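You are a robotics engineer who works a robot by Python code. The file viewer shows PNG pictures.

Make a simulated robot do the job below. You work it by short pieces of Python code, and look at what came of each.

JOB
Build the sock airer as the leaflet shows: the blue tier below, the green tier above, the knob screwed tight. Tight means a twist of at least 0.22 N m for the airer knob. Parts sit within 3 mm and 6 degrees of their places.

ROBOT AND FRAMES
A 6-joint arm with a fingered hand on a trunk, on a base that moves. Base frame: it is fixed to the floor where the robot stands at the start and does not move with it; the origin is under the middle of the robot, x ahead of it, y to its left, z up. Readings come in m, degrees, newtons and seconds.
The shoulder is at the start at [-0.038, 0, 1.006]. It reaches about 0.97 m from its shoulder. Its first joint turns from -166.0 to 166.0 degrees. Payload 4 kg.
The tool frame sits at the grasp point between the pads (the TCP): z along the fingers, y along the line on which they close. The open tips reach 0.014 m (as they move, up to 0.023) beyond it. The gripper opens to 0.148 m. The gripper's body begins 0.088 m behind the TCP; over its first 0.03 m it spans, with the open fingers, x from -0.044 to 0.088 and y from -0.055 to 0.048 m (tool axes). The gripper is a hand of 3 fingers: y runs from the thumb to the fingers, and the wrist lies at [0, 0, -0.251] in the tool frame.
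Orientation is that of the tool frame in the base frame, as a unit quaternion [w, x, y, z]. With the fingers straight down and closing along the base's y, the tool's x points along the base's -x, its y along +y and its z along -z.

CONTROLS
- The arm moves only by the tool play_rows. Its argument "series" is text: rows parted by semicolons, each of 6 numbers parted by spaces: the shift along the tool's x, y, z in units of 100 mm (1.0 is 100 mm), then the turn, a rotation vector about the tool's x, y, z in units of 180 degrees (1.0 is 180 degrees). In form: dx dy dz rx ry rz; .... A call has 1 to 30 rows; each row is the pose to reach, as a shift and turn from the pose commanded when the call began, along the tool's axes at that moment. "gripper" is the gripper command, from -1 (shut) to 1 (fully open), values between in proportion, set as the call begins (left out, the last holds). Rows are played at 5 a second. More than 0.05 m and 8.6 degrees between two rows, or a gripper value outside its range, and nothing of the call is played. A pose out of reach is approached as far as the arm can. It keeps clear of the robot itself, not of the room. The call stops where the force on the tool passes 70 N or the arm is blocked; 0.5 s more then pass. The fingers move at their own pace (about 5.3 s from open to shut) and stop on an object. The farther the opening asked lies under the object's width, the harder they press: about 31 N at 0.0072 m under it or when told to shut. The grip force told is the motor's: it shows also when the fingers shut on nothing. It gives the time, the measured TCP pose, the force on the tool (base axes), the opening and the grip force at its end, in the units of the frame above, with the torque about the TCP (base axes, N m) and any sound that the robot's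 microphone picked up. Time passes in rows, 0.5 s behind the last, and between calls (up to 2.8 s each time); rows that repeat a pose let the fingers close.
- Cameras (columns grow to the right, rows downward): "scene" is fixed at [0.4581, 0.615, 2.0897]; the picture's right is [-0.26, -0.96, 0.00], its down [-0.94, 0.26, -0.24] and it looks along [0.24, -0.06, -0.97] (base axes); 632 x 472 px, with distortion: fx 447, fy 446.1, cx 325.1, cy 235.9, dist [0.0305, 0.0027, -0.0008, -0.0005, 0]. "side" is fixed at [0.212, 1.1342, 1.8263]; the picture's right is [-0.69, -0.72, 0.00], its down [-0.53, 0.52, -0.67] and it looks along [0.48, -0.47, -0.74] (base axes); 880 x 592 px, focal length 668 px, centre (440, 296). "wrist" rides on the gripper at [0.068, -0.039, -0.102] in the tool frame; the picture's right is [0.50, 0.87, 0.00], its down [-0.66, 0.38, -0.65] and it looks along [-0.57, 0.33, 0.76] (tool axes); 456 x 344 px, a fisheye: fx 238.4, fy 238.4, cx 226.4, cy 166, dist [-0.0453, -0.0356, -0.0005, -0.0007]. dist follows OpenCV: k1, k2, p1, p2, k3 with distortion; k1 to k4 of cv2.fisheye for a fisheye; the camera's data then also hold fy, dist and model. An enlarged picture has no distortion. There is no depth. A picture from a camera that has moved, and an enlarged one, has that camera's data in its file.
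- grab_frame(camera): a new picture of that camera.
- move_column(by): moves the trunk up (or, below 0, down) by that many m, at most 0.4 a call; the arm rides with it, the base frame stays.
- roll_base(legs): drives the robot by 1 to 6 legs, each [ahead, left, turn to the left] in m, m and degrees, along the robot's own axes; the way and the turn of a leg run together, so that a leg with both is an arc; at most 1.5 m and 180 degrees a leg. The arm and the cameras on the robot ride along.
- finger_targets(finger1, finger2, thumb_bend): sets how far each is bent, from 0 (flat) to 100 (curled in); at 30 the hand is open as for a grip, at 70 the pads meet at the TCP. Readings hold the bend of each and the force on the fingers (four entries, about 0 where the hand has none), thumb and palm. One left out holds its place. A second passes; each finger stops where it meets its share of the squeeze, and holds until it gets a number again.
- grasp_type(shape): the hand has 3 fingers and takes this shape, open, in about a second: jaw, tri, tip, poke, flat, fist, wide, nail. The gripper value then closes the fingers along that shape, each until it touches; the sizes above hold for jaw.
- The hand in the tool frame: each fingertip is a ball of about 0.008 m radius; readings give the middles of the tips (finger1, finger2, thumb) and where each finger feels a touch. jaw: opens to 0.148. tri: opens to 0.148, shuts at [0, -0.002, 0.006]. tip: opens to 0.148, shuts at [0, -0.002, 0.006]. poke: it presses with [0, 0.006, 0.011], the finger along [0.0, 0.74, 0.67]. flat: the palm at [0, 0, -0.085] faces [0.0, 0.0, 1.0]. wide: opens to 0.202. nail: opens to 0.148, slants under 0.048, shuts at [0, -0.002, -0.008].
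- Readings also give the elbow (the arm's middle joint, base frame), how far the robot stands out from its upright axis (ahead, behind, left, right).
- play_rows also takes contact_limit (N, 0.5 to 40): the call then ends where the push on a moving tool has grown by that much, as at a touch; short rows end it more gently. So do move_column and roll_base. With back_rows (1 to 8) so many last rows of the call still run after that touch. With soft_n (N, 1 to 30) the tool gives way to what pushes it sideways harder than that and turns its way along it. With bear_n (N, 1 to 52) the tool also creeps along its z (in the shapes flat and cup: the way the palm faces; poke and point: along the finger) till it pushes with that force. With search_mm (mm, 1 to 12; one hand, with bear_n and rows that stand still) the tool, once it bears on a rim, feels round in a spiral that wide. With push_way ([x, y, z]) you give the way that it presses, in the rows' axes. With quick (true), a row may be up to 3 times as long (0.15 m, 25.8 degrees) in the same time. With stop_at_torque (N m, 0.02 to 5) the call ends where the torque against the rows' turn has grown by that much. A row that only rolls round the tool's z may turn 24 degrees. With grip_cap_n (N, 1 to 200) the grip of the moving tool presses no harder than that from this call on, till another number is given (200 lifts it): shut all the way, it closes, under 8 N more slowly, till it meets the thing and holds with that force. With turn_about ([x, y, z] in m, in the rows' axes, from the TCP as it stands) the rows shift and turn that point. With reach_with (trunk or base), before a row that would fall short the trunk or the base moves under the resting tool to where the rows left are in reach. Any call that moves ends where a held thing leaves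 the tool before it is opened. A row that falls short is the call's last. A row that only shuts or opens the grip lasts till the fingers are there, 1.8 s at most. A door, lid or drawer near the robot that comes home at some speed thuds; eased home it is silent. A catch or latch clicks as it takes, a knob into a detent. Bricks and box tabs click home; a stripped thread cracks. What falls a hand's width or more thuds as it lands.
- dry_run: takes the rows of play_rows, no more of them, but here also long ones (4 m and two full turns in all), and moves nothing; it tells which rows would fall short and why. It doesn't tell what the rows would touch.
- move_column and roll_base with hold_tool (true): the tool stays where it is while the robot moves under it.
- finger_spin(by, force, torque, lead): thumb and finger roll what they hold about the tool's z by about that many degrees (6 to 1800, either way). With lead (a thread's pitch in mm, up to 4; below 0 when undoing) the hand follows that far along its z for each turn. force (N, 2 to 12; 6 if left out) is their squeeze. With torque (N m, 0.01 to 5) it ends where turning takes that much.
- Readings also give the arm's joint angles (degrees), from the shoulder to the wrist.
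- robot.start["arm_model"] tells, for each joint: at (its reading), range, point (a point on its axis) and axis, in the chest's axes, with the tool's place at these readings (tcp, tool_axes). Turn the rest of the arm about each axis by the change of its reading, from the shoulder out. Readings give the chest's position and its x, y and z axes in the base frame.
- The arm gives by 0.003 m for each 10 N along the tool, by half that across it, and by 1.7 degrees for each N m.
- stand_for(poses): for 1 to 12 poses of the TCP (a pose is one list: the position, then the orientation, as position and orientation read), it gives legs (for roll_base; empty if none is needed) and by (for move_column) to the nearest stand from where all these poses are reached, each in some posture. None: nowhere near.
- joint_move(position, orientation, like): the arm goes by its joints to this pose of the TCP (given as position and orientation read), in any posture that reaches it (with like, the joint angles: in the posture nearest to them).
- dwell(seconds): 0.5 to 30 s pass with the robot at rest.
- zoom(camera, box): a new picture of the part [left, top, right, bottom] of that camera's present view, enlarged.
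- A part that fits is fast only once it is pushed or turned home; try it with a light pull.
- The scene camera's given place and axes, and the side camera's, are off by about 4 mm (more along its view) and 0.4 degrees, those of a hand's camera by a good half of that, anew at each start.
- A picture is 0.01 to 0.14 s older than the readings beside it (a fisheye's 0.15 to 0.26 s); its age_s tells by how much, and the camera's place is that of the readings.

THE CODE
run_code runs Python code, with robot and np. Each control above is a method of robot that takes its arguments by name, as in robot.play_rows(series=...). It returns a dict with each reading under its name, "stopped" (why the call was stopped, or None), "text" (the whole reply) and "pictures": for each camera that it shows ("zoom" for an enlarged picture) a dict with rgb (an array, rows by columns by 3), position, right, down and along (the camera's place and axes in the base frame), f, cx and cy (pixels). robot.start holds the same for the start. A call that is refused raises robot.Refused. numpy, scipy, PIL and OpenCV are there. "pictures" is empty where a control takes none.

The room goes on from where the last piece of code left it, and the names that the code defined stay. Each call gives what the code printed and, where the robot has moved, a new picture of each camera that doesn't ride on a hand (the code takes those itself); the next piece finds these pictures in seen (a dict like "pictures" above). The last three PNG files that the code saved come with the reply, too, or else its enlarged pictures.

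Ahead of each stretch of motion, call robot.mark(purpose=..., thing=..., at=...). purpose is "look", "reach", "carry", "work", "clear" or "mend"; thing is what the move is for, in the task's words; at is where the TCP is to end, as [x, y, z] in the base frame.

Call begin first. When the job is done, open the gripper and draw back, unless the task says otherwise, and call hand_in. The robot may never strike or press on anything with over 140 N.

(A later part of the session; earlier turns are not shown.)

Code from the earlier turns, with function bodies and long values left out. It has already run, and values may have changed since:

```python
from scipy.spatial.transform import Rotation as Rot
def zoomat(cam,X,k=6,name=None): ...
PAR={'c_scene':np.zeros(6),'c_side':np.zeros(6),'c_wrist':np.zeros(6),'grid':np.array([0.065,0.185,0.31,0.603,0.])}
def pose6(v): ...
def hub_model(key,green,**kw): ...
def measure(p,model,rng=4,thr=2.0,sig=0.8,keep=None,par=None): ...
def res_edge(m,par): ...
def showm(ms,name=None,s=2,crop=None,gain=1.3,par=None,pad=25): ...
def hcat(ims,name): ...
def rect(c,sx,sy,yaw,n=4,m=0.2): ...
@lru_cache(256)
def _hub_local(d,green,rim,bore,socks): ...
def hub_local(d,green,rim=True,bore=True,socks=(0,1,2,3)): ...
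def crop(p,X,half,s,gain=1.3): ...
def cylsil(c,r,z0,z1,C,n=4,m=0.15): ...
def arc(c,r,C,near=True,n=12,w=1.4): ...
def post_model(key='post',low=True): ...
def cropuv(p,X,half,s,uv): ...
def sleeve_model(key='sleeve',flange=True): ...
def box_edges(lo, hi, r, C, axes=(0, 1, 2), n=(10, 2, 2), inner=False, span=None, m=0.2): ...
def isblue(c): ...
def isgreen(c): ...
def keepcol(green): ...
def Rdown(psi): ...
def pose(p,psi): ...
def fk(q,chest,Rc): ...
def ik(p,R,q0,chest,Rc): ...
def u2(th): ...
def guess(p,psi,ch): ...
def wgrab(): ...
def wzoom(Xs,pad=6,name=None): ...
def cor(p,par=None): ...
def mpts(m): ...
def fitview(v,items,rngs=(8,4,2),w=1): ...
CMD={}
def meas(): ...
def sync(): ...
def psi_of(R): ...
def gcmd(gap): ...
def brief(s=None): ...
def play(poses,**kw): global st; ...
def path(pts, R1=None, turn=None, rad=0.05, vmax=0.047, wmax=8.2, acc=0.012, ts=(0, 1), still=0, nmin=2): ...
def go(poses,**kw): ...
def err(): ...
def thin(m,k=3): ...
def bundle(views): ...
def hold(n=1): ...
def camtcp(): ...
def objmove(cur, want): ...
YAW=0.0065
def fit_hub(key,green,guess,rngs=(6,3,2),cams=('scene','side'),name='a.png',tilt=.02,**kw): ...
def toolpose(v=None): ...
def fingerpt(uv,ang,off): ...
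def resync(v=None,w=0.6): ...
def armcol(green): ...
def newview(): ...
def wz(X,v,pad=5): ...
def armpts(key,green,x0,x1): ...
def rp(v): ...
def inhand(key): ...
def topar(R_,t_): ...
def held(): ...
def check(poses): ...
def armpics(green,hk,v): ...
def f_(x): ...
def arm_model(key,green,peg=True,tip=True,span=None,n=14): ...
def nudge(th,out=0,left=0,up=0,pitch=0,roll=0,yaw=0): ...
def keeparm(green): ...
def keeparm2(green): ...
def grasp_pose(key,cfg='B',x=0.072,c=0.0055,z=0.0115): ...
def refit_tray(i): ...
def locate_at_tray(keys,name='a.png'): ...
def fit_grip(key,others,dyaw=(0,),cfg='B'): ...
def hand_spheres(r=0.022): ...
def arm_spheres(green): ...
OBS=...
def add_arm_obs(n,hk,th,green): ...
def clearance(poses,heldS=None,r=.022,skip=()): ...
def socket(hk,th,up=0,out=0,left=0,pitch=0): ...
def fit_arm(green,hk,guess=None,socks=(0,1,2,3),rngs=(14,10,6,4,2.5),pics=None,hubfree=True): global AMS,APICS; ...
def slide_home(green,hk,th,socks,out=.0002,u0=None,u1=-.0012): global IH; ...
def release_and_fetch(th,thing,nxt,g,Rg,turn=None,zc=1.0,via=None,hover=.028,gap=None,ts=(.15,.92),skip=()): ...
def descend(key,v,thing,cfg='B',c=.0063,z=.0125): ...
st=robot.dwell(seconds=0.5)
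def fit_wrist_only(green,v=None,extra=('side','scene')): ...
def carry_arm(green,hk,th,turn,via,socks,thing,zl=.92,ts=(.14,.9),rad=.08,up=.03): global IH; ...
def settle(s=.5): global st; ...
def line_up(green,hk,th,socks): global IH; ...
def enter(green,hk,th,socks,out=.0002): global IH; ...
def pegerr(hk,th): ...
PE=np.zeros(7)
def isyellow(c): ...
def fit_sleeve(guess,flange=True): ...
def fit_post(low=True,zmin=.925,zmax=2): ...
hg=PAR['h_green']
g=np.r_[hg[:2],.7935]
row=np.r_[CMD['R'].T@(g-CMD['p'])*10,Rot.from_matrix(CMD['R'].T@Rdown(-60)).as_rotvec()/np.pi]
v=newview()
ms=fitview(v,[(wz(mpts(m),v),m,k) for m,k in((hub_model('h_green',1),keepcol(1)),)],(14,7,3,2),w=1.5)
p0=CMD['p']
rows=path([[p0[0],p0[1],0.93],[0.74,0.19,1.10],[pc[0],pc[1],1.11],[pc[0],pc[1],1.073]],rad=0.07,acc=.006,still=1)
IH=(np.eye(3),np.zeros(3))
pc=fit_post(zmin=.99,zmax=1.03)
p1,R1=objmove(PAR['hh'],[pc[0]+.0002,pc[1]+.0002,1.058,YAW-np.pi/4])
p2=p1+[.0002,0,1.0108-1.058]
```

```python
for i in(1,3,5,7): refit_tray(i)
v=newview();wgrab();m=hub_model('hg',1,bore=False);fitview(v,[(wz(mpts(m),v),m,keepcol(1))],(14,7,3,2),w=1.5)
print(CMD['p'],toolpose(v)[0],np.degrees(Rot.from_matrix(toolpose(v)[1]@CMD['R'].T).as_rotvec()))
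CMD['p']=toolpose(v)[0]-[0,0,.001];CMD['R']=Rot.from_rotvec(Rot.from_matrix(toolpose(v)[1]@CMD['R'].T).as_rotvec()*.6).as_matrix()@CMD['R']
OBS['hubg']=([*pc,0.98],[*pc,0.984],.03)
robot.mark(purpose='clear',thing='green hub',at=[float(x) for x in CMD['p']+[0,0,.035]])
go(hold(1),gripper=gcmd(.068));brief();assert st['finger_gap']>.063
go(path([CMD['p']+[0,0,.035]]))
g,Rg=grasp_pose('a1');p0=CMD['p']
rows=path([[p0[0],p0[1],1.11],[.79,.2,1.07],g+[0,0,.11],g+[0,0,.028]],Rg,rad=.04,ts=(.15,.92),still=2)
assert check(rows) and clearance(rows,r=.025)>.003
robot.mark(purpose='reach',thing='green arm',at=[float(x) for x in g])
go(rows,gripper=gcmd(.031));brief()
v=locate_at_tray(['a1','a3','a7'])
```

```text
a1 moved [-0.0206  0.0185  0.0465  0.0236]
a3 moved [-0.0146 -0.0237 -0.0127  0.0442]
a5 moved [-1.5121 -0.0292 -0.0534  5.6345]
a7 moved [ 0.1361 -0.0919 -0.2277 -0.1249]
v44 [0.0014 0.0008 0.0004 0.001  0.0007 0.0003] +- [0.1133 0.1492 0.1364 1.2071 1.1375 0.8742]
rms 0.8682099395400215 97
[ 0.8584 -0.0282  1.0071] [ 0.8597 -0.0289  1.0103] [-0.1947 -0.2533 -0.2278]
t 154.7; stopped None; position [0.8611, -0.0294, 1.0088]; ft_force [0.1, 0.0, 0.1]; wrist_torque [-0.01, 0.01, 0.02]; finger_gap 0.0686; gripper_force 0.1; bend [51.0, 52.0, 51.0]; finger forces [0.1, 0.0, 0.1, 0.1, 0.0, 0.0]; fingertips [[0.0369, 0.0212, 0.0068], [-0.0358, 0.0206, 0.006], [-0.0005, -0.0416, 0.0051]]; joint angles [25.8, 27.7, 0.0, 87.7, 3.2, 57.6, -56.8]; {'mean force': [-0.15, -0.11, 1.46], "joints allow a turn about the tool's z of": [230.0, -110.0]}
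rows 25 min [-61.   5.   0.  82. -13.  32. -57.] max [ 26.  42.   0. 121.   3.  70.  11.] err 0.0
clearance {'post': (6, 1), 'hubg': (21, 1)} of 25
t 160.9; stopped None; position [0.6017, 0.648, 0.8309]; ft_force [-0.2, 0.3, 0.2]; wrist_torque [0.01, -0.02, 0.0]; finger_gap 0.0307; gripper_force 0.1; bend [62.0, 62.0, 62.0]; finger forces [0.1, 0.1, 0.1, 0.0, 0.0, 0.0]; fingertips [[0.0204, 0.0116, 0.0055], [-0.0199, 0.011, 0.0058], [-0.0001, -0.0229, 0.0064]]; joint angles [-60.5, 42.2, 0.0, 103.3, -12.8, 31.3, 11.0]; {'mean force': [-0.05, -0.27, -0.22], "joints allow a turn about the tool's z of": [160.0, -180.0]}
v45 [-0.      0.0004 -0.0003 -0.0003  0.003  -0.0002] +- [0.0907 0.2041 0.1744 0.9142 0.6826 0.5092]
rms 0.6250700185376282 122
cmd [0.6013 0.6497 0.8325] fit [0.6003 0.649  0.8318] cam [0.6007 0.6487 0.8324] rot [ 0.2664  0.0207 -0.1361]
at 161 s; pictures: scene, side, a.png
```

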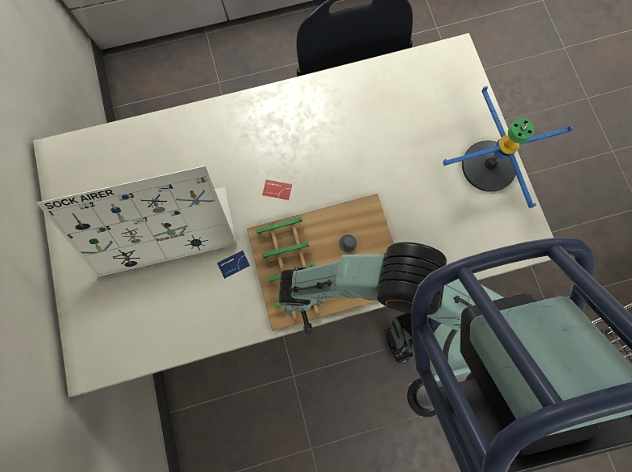

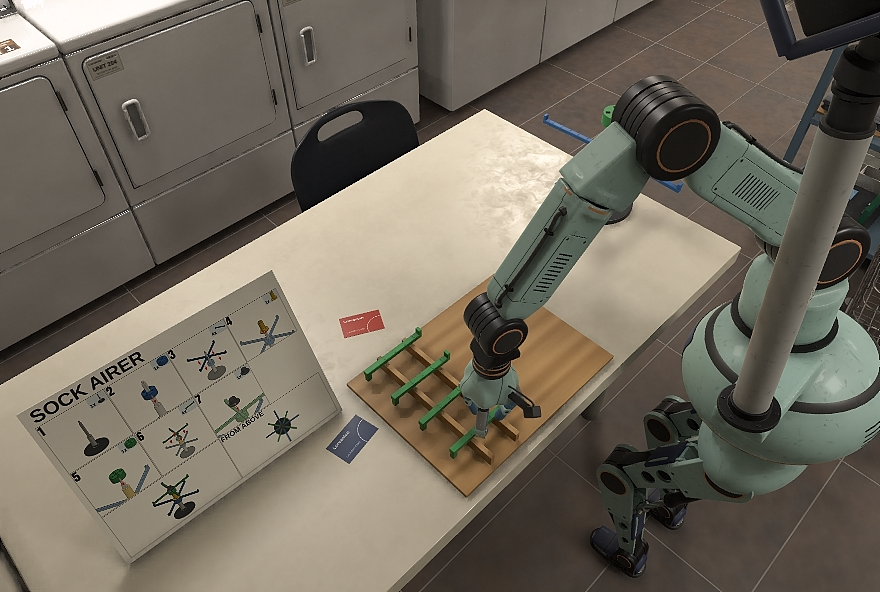

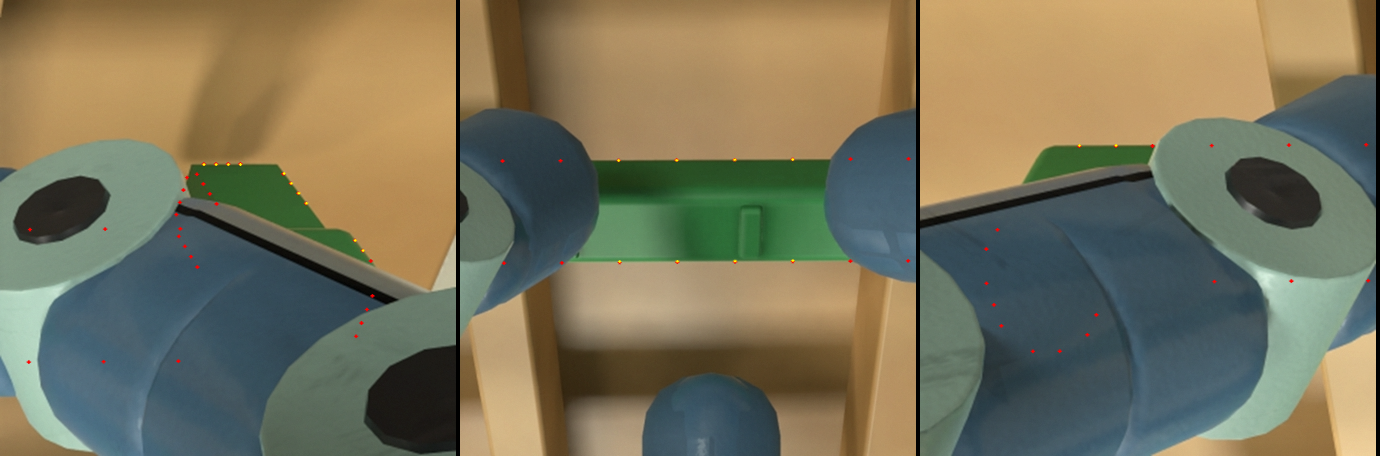

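```python
if descend('a1',v,'green arm','B',c=.0058,z=.0132):
    go(hold(1),gripper=-1,grip_cap_n=12);brief();settle(.5)
    v=fit_grip('a1',['a3','a7'],(0,3,6),'B')
```

```text
t 162.5; stopped None; position [0.6028, 0.6493, 0.8048]; ft_force [-0.8, 0.1, -0.5]; wrist_torque [0.03, 0.0, 0.03]; finger_gap 0.0249; gripper_force 0.1; bend [63.0, 63.0, 63.0]; finger forces [0.0, 0.0, 0.1, 0.0, 0.1, 0.1]; fingertips [[0.0182, 0.0102, 0.0058], [-0.0185, 0.011, 0.0065], [-0.0004, -0.0208, 0.0055]]; joint angles [-60.2, 45.5, 0.0, 102.2, -13.6, 29.1, 11.6]; {"joints allow a turn about the tool's z of": [160.0, -180.0]}
[0.6016 0.6509 0.8063] [0.601  0.6497 0.8062]
t 164.0; stopped None; position [0.6027, 0.6493, 0.8049]; ft_force [-0.1, 0.9, -0.4]; wrist_torque [0.02, 0.0, -0.01]; finger_gap 0.0132; gripper_force 11.6; bend [72.0, 65.0, 67.0]; finger forces [10.0, 12.1, 0.0, 0.0, 8.3, 0.0]; fingertips [[0.0072, 0.0007, 0.0031], [-0.014, 0.0095, 0.0055], [0.0007, -0.01, 0.0046]]; joint angles [-60.2, 45.5, 0.0, 102.2, -13.6, 29.1, 11.6]; {'mean force': [0.15, 0.17, -0.15], 'touch': [[0.0026, 0.0006, 0.004], [-0.0098, 0.0064, 0.0052], [-0.0023, -0.0059, 0.0036]], "joints allow a turn about the tool's z of": [160.0, -180.0]}
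t 164.5; stopped None; position [0.6027, 0.6493, 0.8049]; ft_force [-0.3, 0.3, -0.6]; wrist_torque [0.03, 0.01, 0.01]; finger_gap 0.0127; gripper_force 12.1; bend [72.0, 65.0, 67.0]; finger forces [10.3, 12.6, 0.0, 0.0, 8.3, 0.0]; fingertips [[0.0072, 0.0007, 0.0031], [-0.0151, 0.0098, 0.0061], [0.0007, -0.01, 0.0046]]; joint angles [-60.2, 45.5, 0.0, 102.2, -13.6, 29.1, 11.6]; {'mean force': [0.03, 0.23, -0.09], 'touch': [[0.0033, 0.0011, 0.0043], [-0.0099, 0.006, 0.0059], [-0.0019, -0.0061, 0.0049]]}
v46 [-0.0006  0.0001 -0.0001  0.0005  0.0017 -0.0011] +- [0.1631 0.2289 0.2288 1.0661 0.8762 0.6512]
rms 0.7056268167310549 78
cmd [0.601  0.6497 0.8062] fit [0.6009 0.651  0.8062] cam [0.6017 0.651  0.8064] rot [ 0.2412  0.0086 -0.1513]
53 [ 0.5999  0.7208  0.7947 -1.4788  0.0039  0.1146] yaw -84.77 pitch(tip up) -0.82 roll -6.52
at 165 s; pictures: scene, side, c.png, a.png, b.png
```

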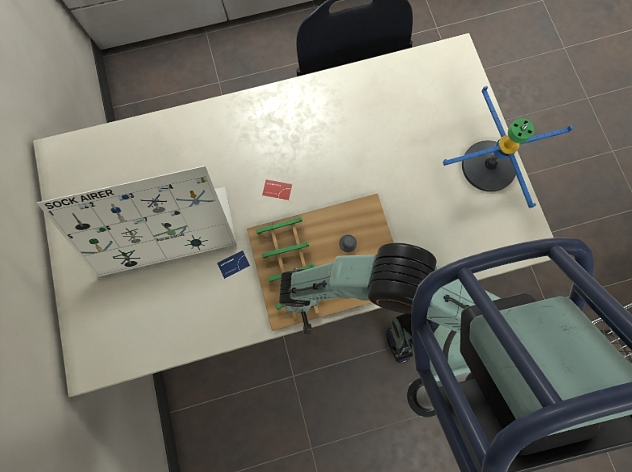

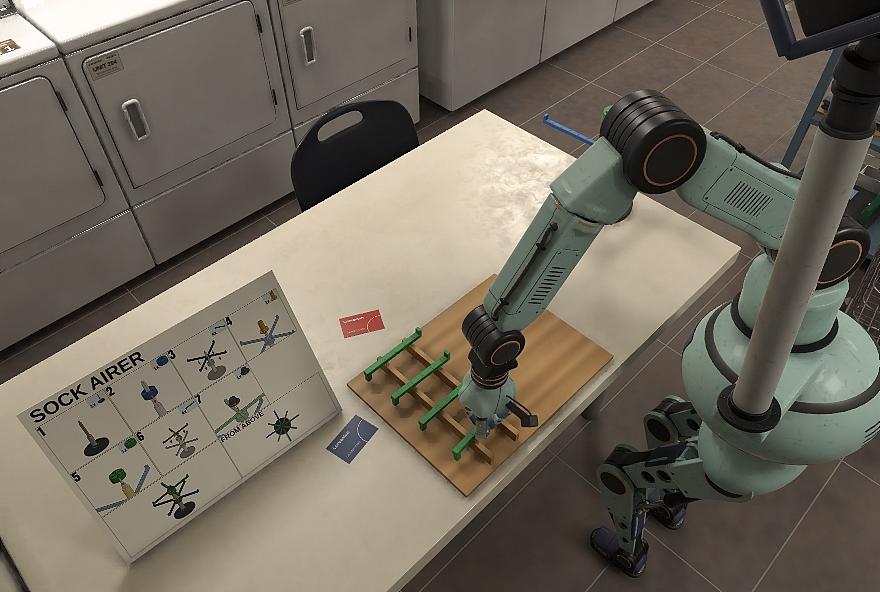

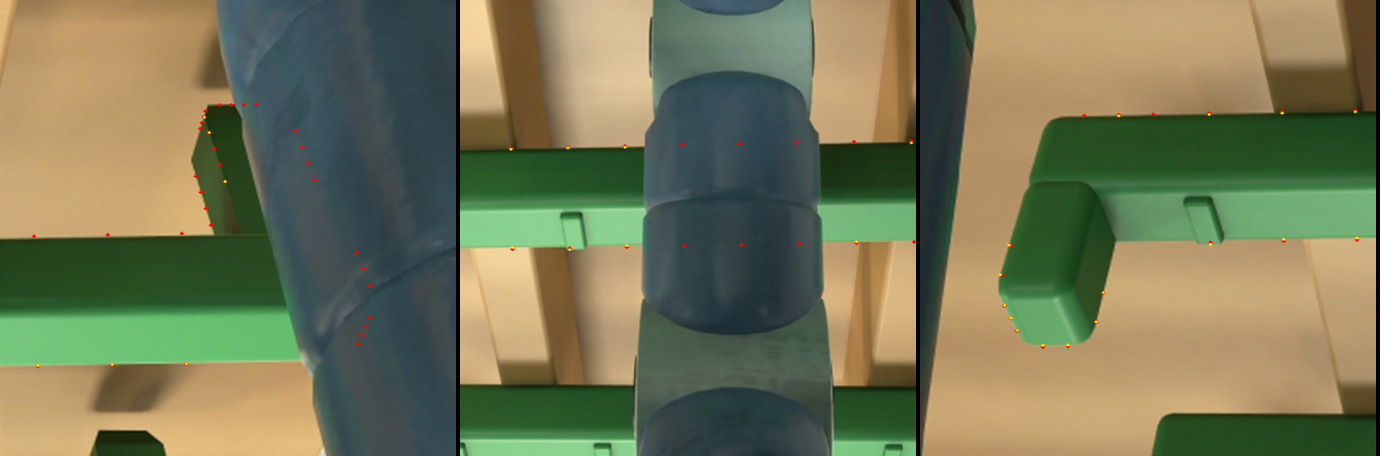

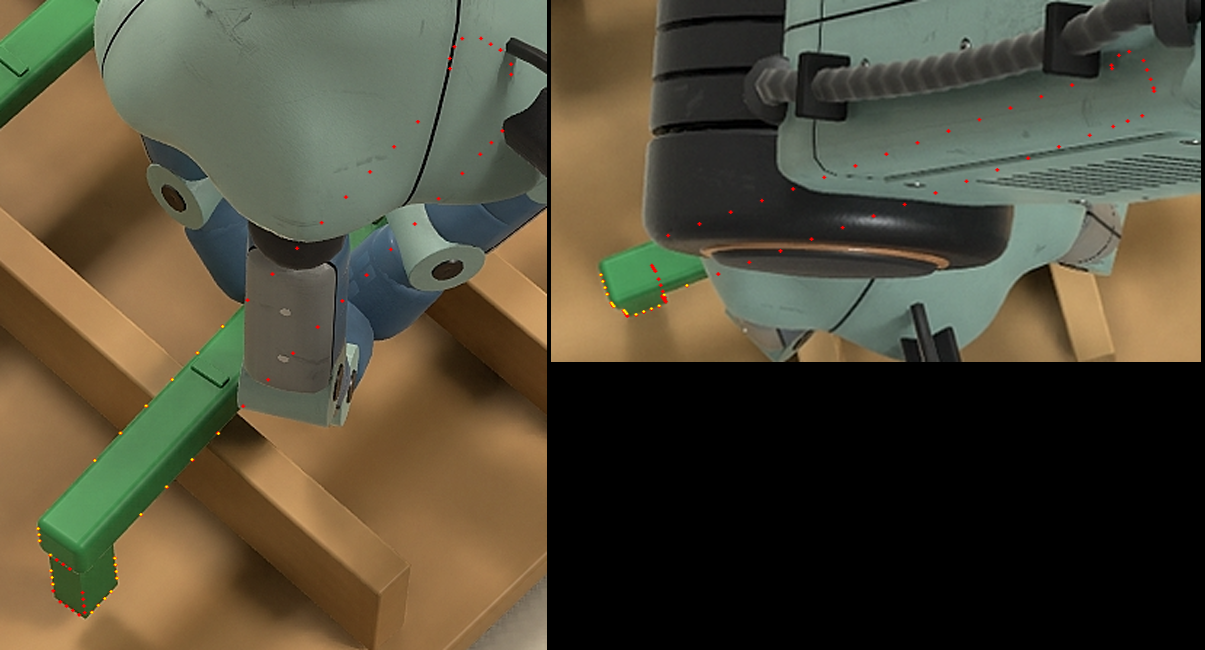

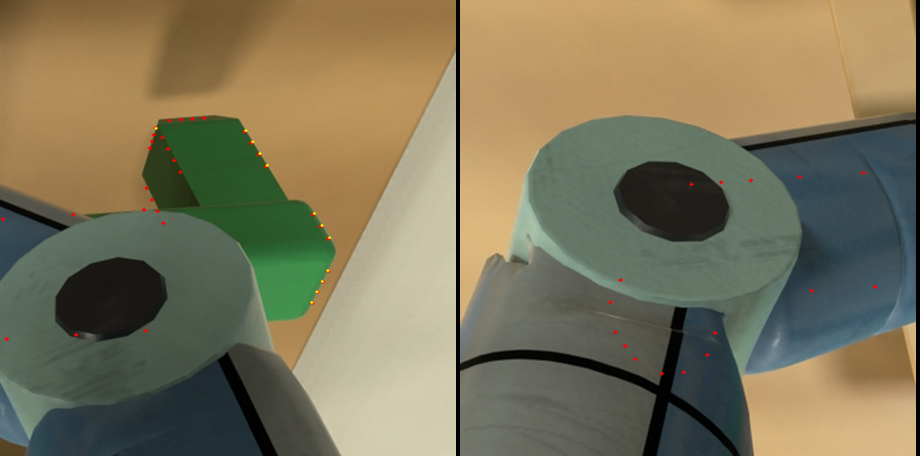

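```python
def armpics(green,hk,v):
    R_,t_=pose6(PAR['ah']);L=.135 if green else .17;c=t_+R_@[L/2-.02,0,0]
    return [zoomat('side',c,6),zoomat('scene',c,5.5),wz(np.vstack([armpts('ah',green,-.007,.01),mpts(hub_model(hk,green))]),v,4),wz(armpts('ah',green,.045,.1) if green else armpts('ah',green,L-.02,L),v,6)]
CMD['p']=toolpose(v)[0];CMD['R']=Rot.from_rotvec(np.radians([.2,0,-.1])).as_matrix()@CMD['R']
PAR['hg'][:2]=pc
carry_arm(1,'hg',-45,40,[[.76,.2,1.125],[.925,-.098,1.11]],(0,1,2,3),'green arm',zl=.94,rad=.06)
```

```text
rows 28 min [ -61.   -4.    0.   56.  -13.   30. -136.] max [ 32.  44.   0. 123.  11.  79.  11.] err 0.0
clearance {'post': (7, 26), 'hubg': (13, 26)} of 28
t 171.1; stopped None; position [0.9207, -0.0981, 1.0564]; ft_force [0.5, 0.3, 0.6]; wrist_torque [0.0, 0.0, 0.0]; finger_gap 0.011; gripper_force 12.1; bend [72.0, 65.0, 67.0]; finger forces [10.4, 13.4, 0.0, 0.0, 9.7, 0.0]; fingertips [[0.0066, 0.0009, 0.0031], [-0.0158, 0.0083, 0.0067], [0.0007, -0.01, 0.0046]]; joint angles [32.0, 37.7, 0.0, 62.3, 10.4, 71.6, -135.6]; {'mean force': [-0.19, -0.23, -0.04], 'touch': [[0.0018, 0.0014, 0.0039], [-0.011, 0.0053, 0.0067], [-0.0015, -0.0063, 0.0032]]}
ah [ 0.879  -0.0408  1.0445 -0.8388 -0.0327  0.033 ] +- [0.0574 0.0884 0.0999 0.8879 2.9705 3.1197]
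v47 [ 0.001   0.0001  0.0001 -0.0001  0.0002 -0.0004] +- [0.2944 0.2054 0.2424 1.2207 1.3344 1.7899]
hg [ 0.8585 -0.0289  1.0124 -0.7761  0.001  -0.0003] +- [0.0421 0.0667 0.0628 1.5467 1.3467 1.5261]
rms 0.6935147009631885 432
yaw -48.06 pitch(tip up) 0.13 roll -2.66 [55, 50, 24, 5] tool-cmd [1.8242 0.5568 2.063 ]
in hand [31.5325 62.467  12.2375] [-58.7902   0.31    -9.0267]
peg end vs socket (out, left, up) mm [ 3.4482  5.1024 14.1585] rot deg [-2.7156 -0.0764 -3.5912] seat gap 32.14211354353269
at 171 s; pictures: scene, side, a.png, b.png
```

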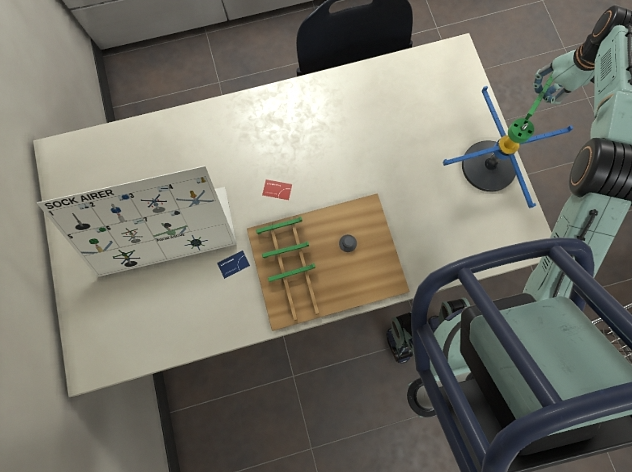

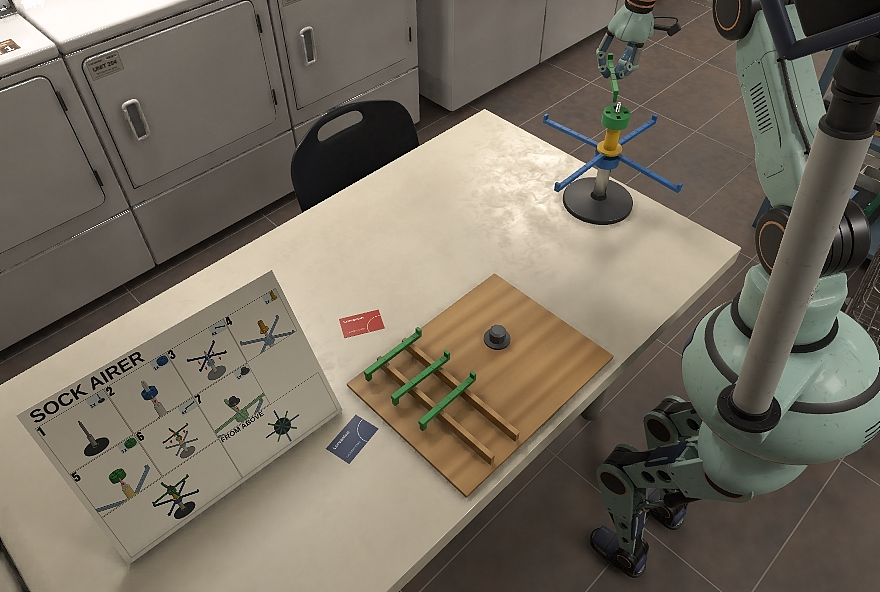

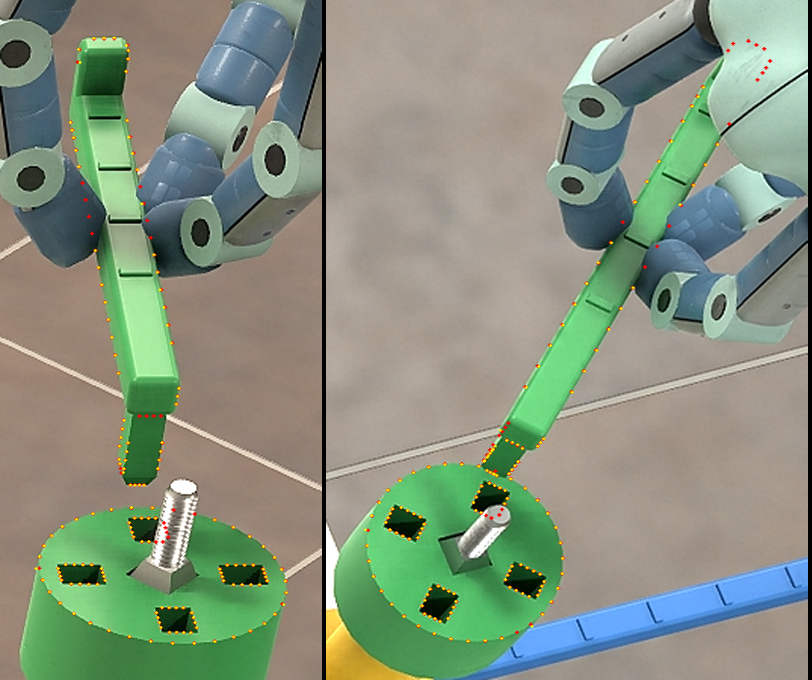

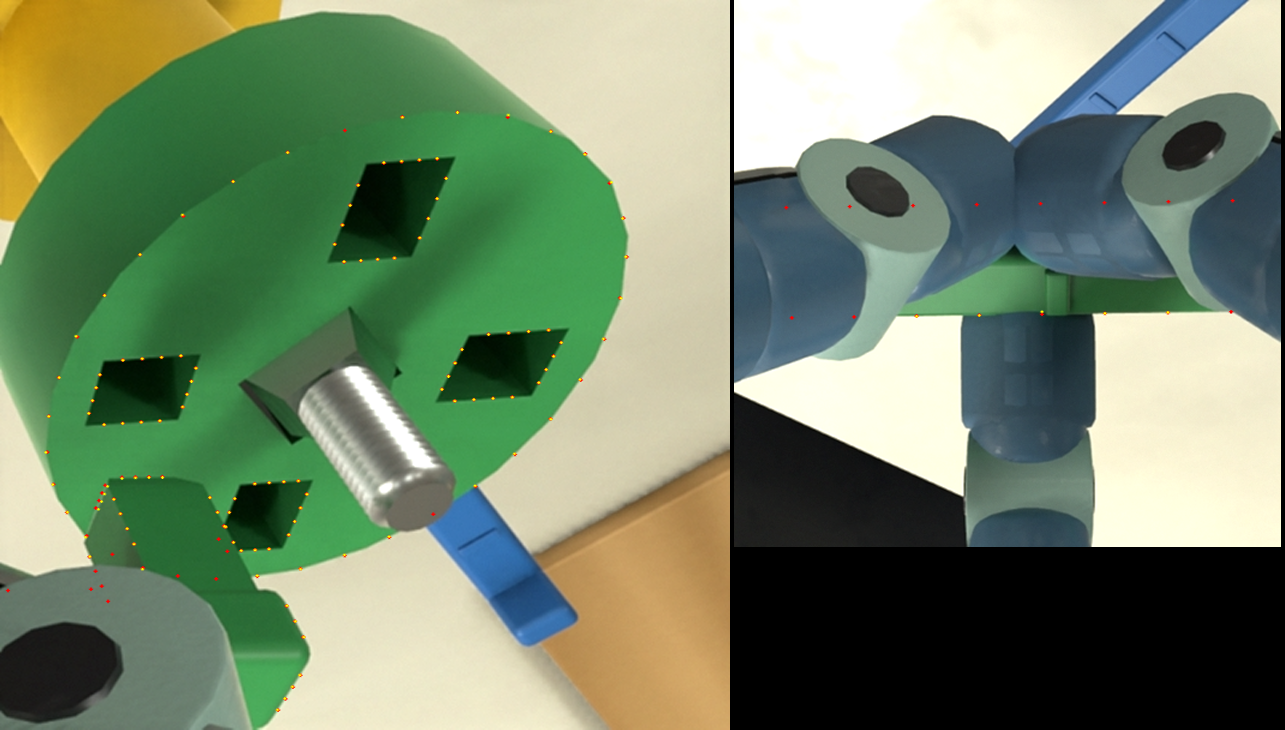

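```python
line_up(1,'hg',-45,(1,2,3))
if np.abs(PE[:2]).max()<2.5 and np.abs(PE[3:6]).max()<2.5 and PE[6]>20.5: enter(1,'hg',-45,(1,2,3))
```

```text
t 173.2; stopped None; position [0.9185, -0.0965, 1.0489]; ft_force [1.1, -0.2, -0.3]; wrist_torque [-0.01, 0.03, 0.0]; finger_gap 0.011; gripper_force 12.4; bend [72.0, 65.0, 67.0]; finger forces [10.8, 11.7, 0.0, 0.0, 9.1, 0.1]; fingertips [[0.006, -0.0001, 0.0031], [-0.015, 0.0084, 0.0067], [0.0007, -0.01, 0.0046]]; joint angles [33.1, 37.7, 0.0, 64.0, 13.8, 70.3, -141.6]; {'mean force': [0.03, 0.51, -0.45], 'touch': [[0.0033, -0.0004, 0.0038], [-0.0108, 0.0063, 0.006], [-0.0006, -0.0054, 0.0035]]}
ah [ 0.8705 -0.0445  1.0375 -0.7208  0.0055  0.0022] +- [0.0794 0.1105 0.1253 0.9752 3.4881 2.9729]
v48 [ 0.0023  0.0011 -0.     -0.0001  0.0029  0.0025] +- [0.5813 0.2593 0.2769 1.2958 3.3075 2.4802]
hg [ 0.8584 -0.0288  1.0125 -0.7759  0.0007  0.0014] +- [0.0473 0.0737 0.0695 2.0321 1.5087 1.9132]
rms 0.7383578601342683 357
yaw -41.30 pitch(tip up) -0.30 roll 0.15 [43, 42, 25, 5] tool-cmd [3.1295 1.6348 3.8596]
in hand [35.3572 60.7369 11.4201] [-55.7822   0.8718  -8.7019]
peg end vs socket (out, left, up) mm [ 0.0701 -2.7086  6.9929] rot deg [0.169  0.2205 3.1568] seat gap 24.993822539361332
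at 173 s; pictures: scene, side, a.png, b.png
```

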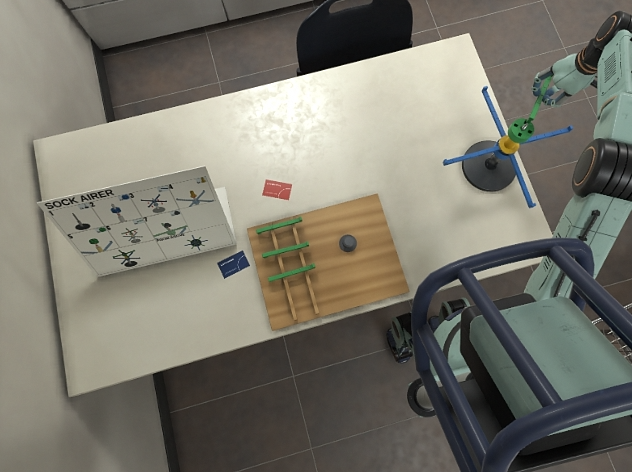

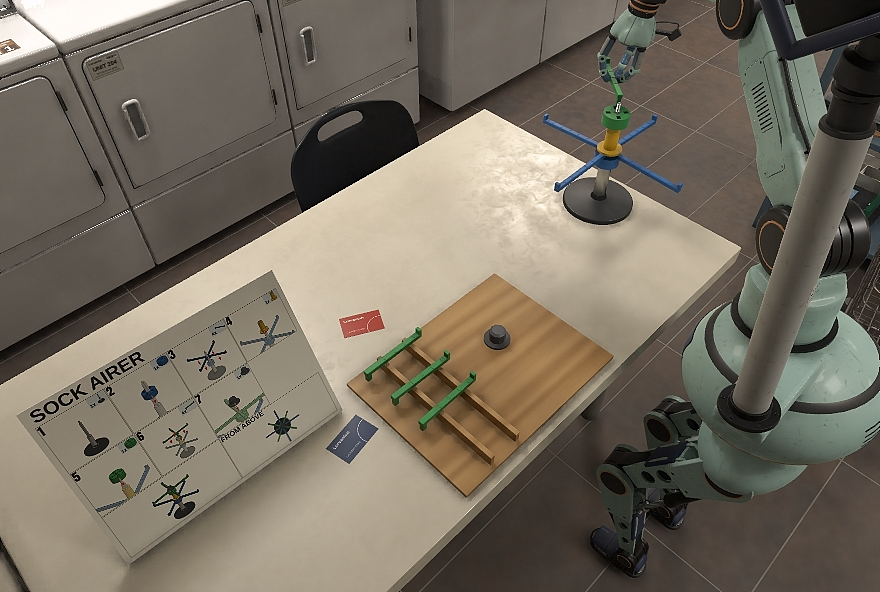

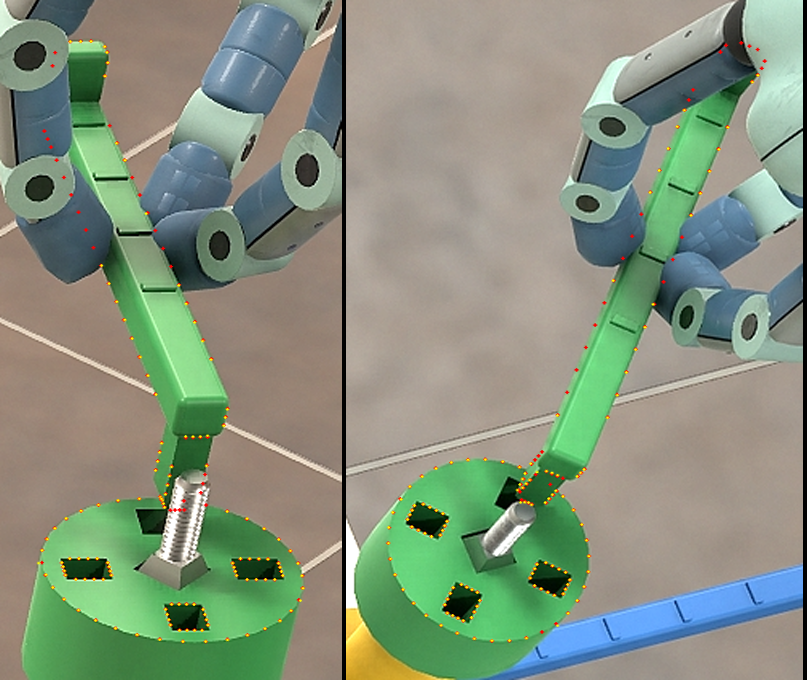

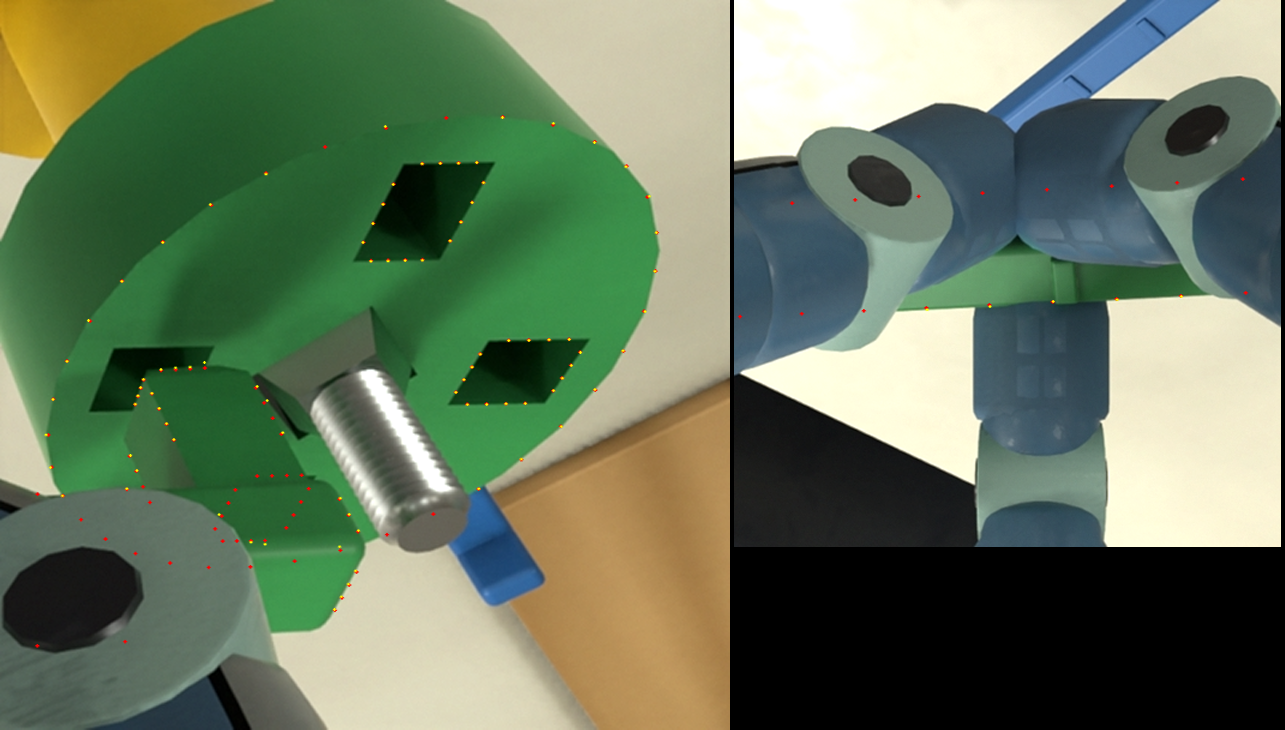

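```python
def enter(green,hk,th,socks,out=.0002):
    global IH
    IH=inhand('ah');u0=min(max(PAR['ah'][2]-socket(hk,th)[2]-.001,.0205),.022)
    rows=[objmove(held(),socket(hk,th,u,out)) for u in (u0,.019,.0168,.0152)]
    go(rows+rows[-1:],contact_limit=3);brief()
    fit_arm(green,hk,socks=socks,rngs=(20,14,10,6,4,2.5));pegerr(hk,th)
enter(1,'hg',-45,(2,3))
```

```text
t 174.3; stopped None; position [0.9182, -0.0977, 1.0372]; ft_force [0.4, 0.1, -0.1]; wrist_torque [0.01, 0.02, 0.01]; finger_gap 0.011; gripper_force 11.8; bend [72.0, 65.0, 67.0]; finger forces [10.5, 12.6, 0.1, 0.0, 9.5, 0.0]; fingertips [[0.006, -0.0001, 0.0031], [-0.015, 0.0082, 0.0068], [0.0007, -0.01, 0.0046]]; joint angles [33.0, 37.6, 0.0, 66.1, 13.7, 67.6, -138.8]; {'touch': [[0.002, 0.0004, 0.0048], [-0.0116, 0.005, 0.0064], [-0.0021, -0.0061, 0.0037]], "joints allow a turn about the tool's z of": [310.0, -30.0]}
ah [ 0.8752 -0.0415  1.0323 -0.8112  0.0602  0.0502] +- [0.0814 0.117  0.1309 0.8382 2.9481 3.2166]
v49 [ 0.0001  0.0011  0.0004  0.0022  0.0035 -0.0005] +- [0.4579 0.317  0.4345 2.5319 3.3049 2.071 ]
hg [ 0.8583 -0.0287  1.0124 -0.7758  0.0004  0.001 ] +- [0.0512 0.0834 0.0784 2.2759 1.6798 2.2054]
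rms 0.8209975713435235 335
yaw -46.47 pitch(tip up) -4.48 roll 0.29 [51, 49, 21, 6] tool-cmd [3.5025 1.1679 2.9712]
in hand [32.2377 61.9169  6.478 ] [-58.2733   4.8536  -8.6823]
peg end vs socket (out, left, up) mm [0.1403 2.8403 1.9848] rot deg [ 0.3923  4.4182 -2.0269] seat gap 19.928296067596165
at 174 s; pictures: scene, side, a.png, b.png
```

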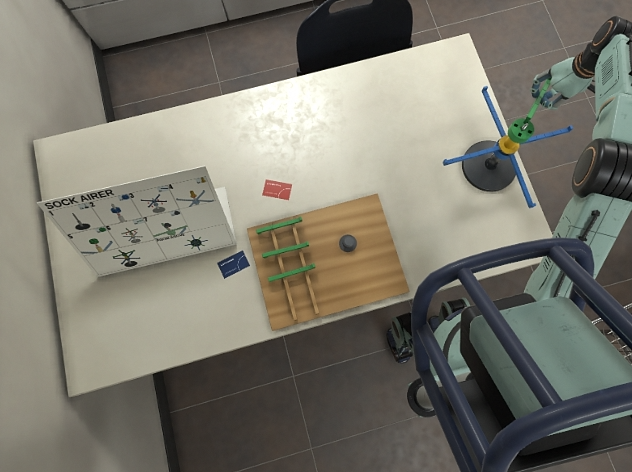

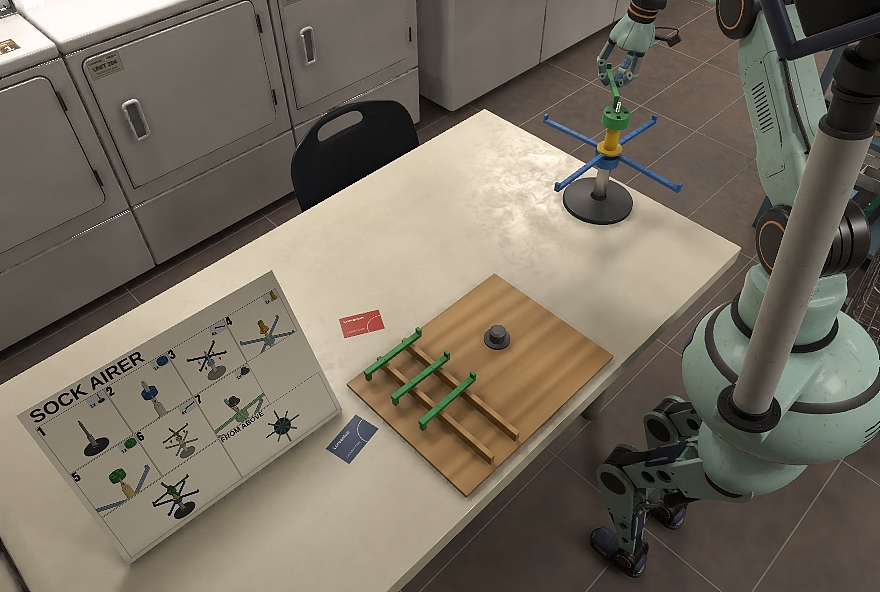

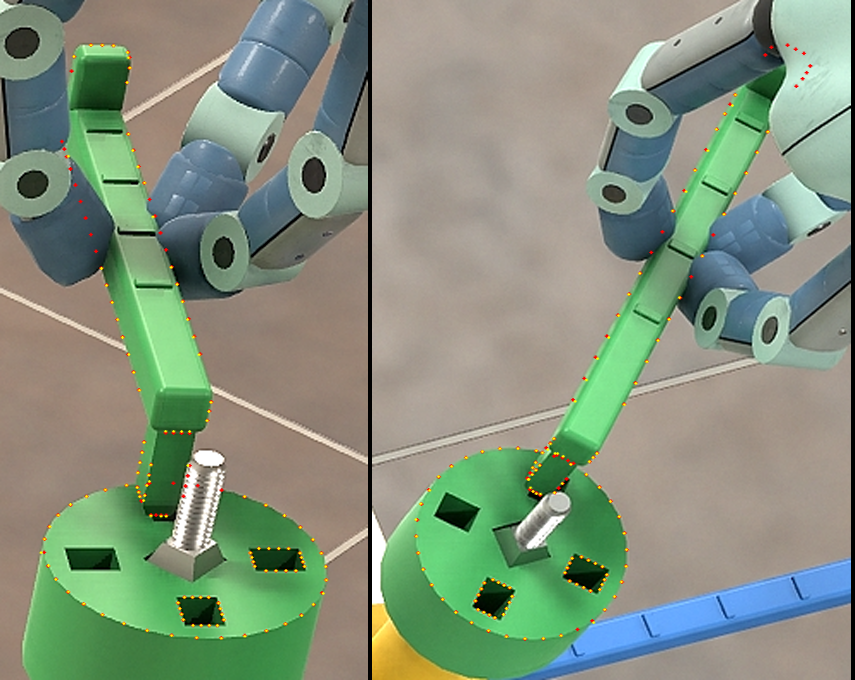

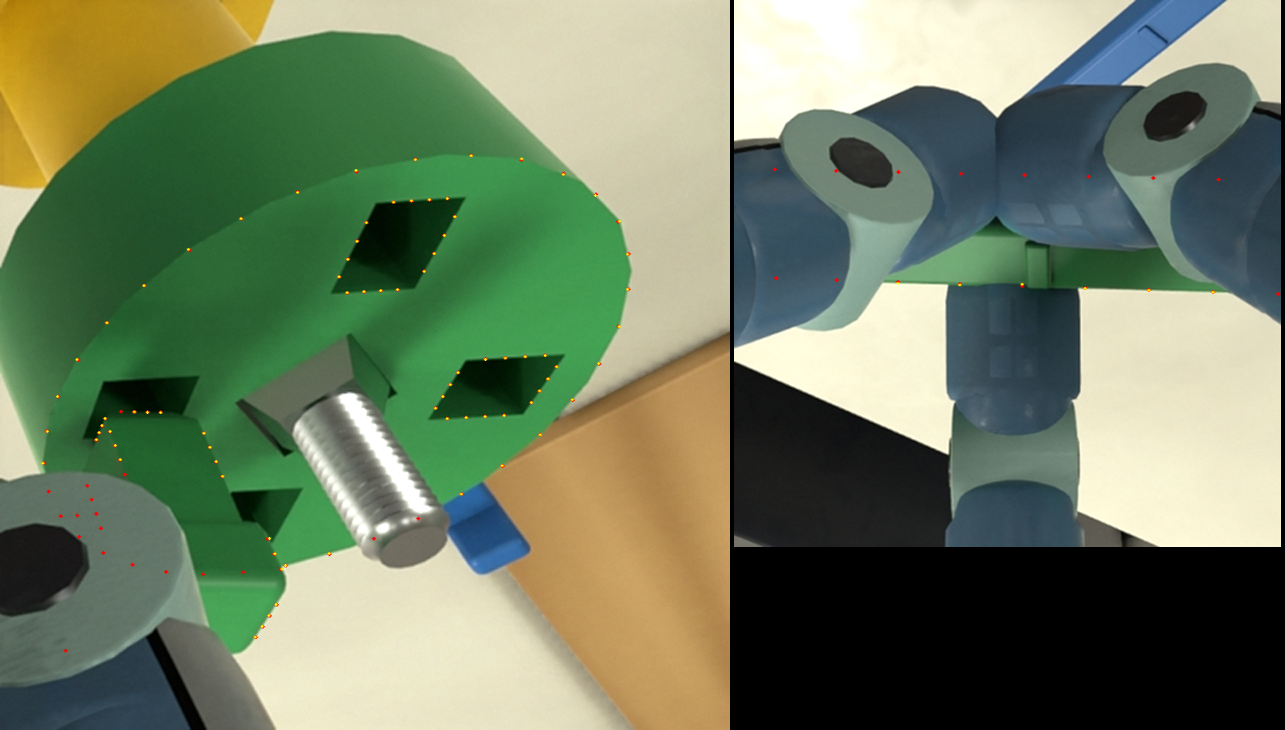

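```python
robot.mark(purpose='mend',thing='green arm',at=[float(x) for x in CMD['p']])
p1,R1=nudge(-45,-0.6,-0.4,1.5,0.3,0,2.2)
go(path([p1],R1,nmin=3,still=1));brief()
fit_arm(1,'hg',socket('hg',-45,.017),socks=(2,3),rngs=(24,14,10,6,4,2.5));pegerr('hg',-45)
```

```text
t 175.6; stopped None; position [0.9174, -0.0964, 1.0385]; ft_force [-0.5, 0.6, 0.3]; wrist_torque [0.01, 0.0, 0.03]; finger_gap 0.011; gripper_force 11.7; bend [72.0, 65.0, 67.0]; finger forces [11.0, 13.1, 0.0, 0.0, 9.7, 0.0]; fingertips [[0.0063, 0.0008, 0.0029], [-0.016, 0.0079, 0.0069], [0.0007, -0.01, 0.0046]]; joint angles [33.0, 37.4, 0.0, 66.2, 13.6, 67.8, -141.3]; {'touch': [[0.0019, 0.0008, 0.0039], [-0.0114, 0.005, 0.0059], [-0.0021, -0.0059, 0.0038]], "joints allow a turn about the tool's z of": [310.0, -30.0]}
ah [ 0.8727 -0.043   1.0276 -0.7792  0.008  -0.0012] +- [0.0749 0.1172 0.1647 0.8909 3.4797 3.6021]
v50 [ 0.0015 -0.0003 -0.0014 -0.0002  0.0003 -0.001 ] +- [0.3409 0.258  0.3095 1.3184 1.4667 2.035 ]
hg [ 0.8585 -0.029   1.0125 -0.7776  0.0028  0.002 ] +- [0.0522 0.0838 0.0778 2.2089 1.5293 2.0146]
rms 0.7415430349848613 299
yaw -44.64 pitch(tip up) -0.27 roll 0.37 [43, 32, 15, 5] tool-cmd [3.3591 0.6602 2.0894]
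in hand [32.0079 62.2644 11.196 ] [-58.3996   1.1852  -8.5528]
peg end vs socket (out, left, up) mm [ 0.3586  0.1679 -2.8309] rot deg [ 0.3386  0.0765 -0.0863] seat gap 15.16746166186711
at 176 s; pictures: scene, side, a.png, b.png
```

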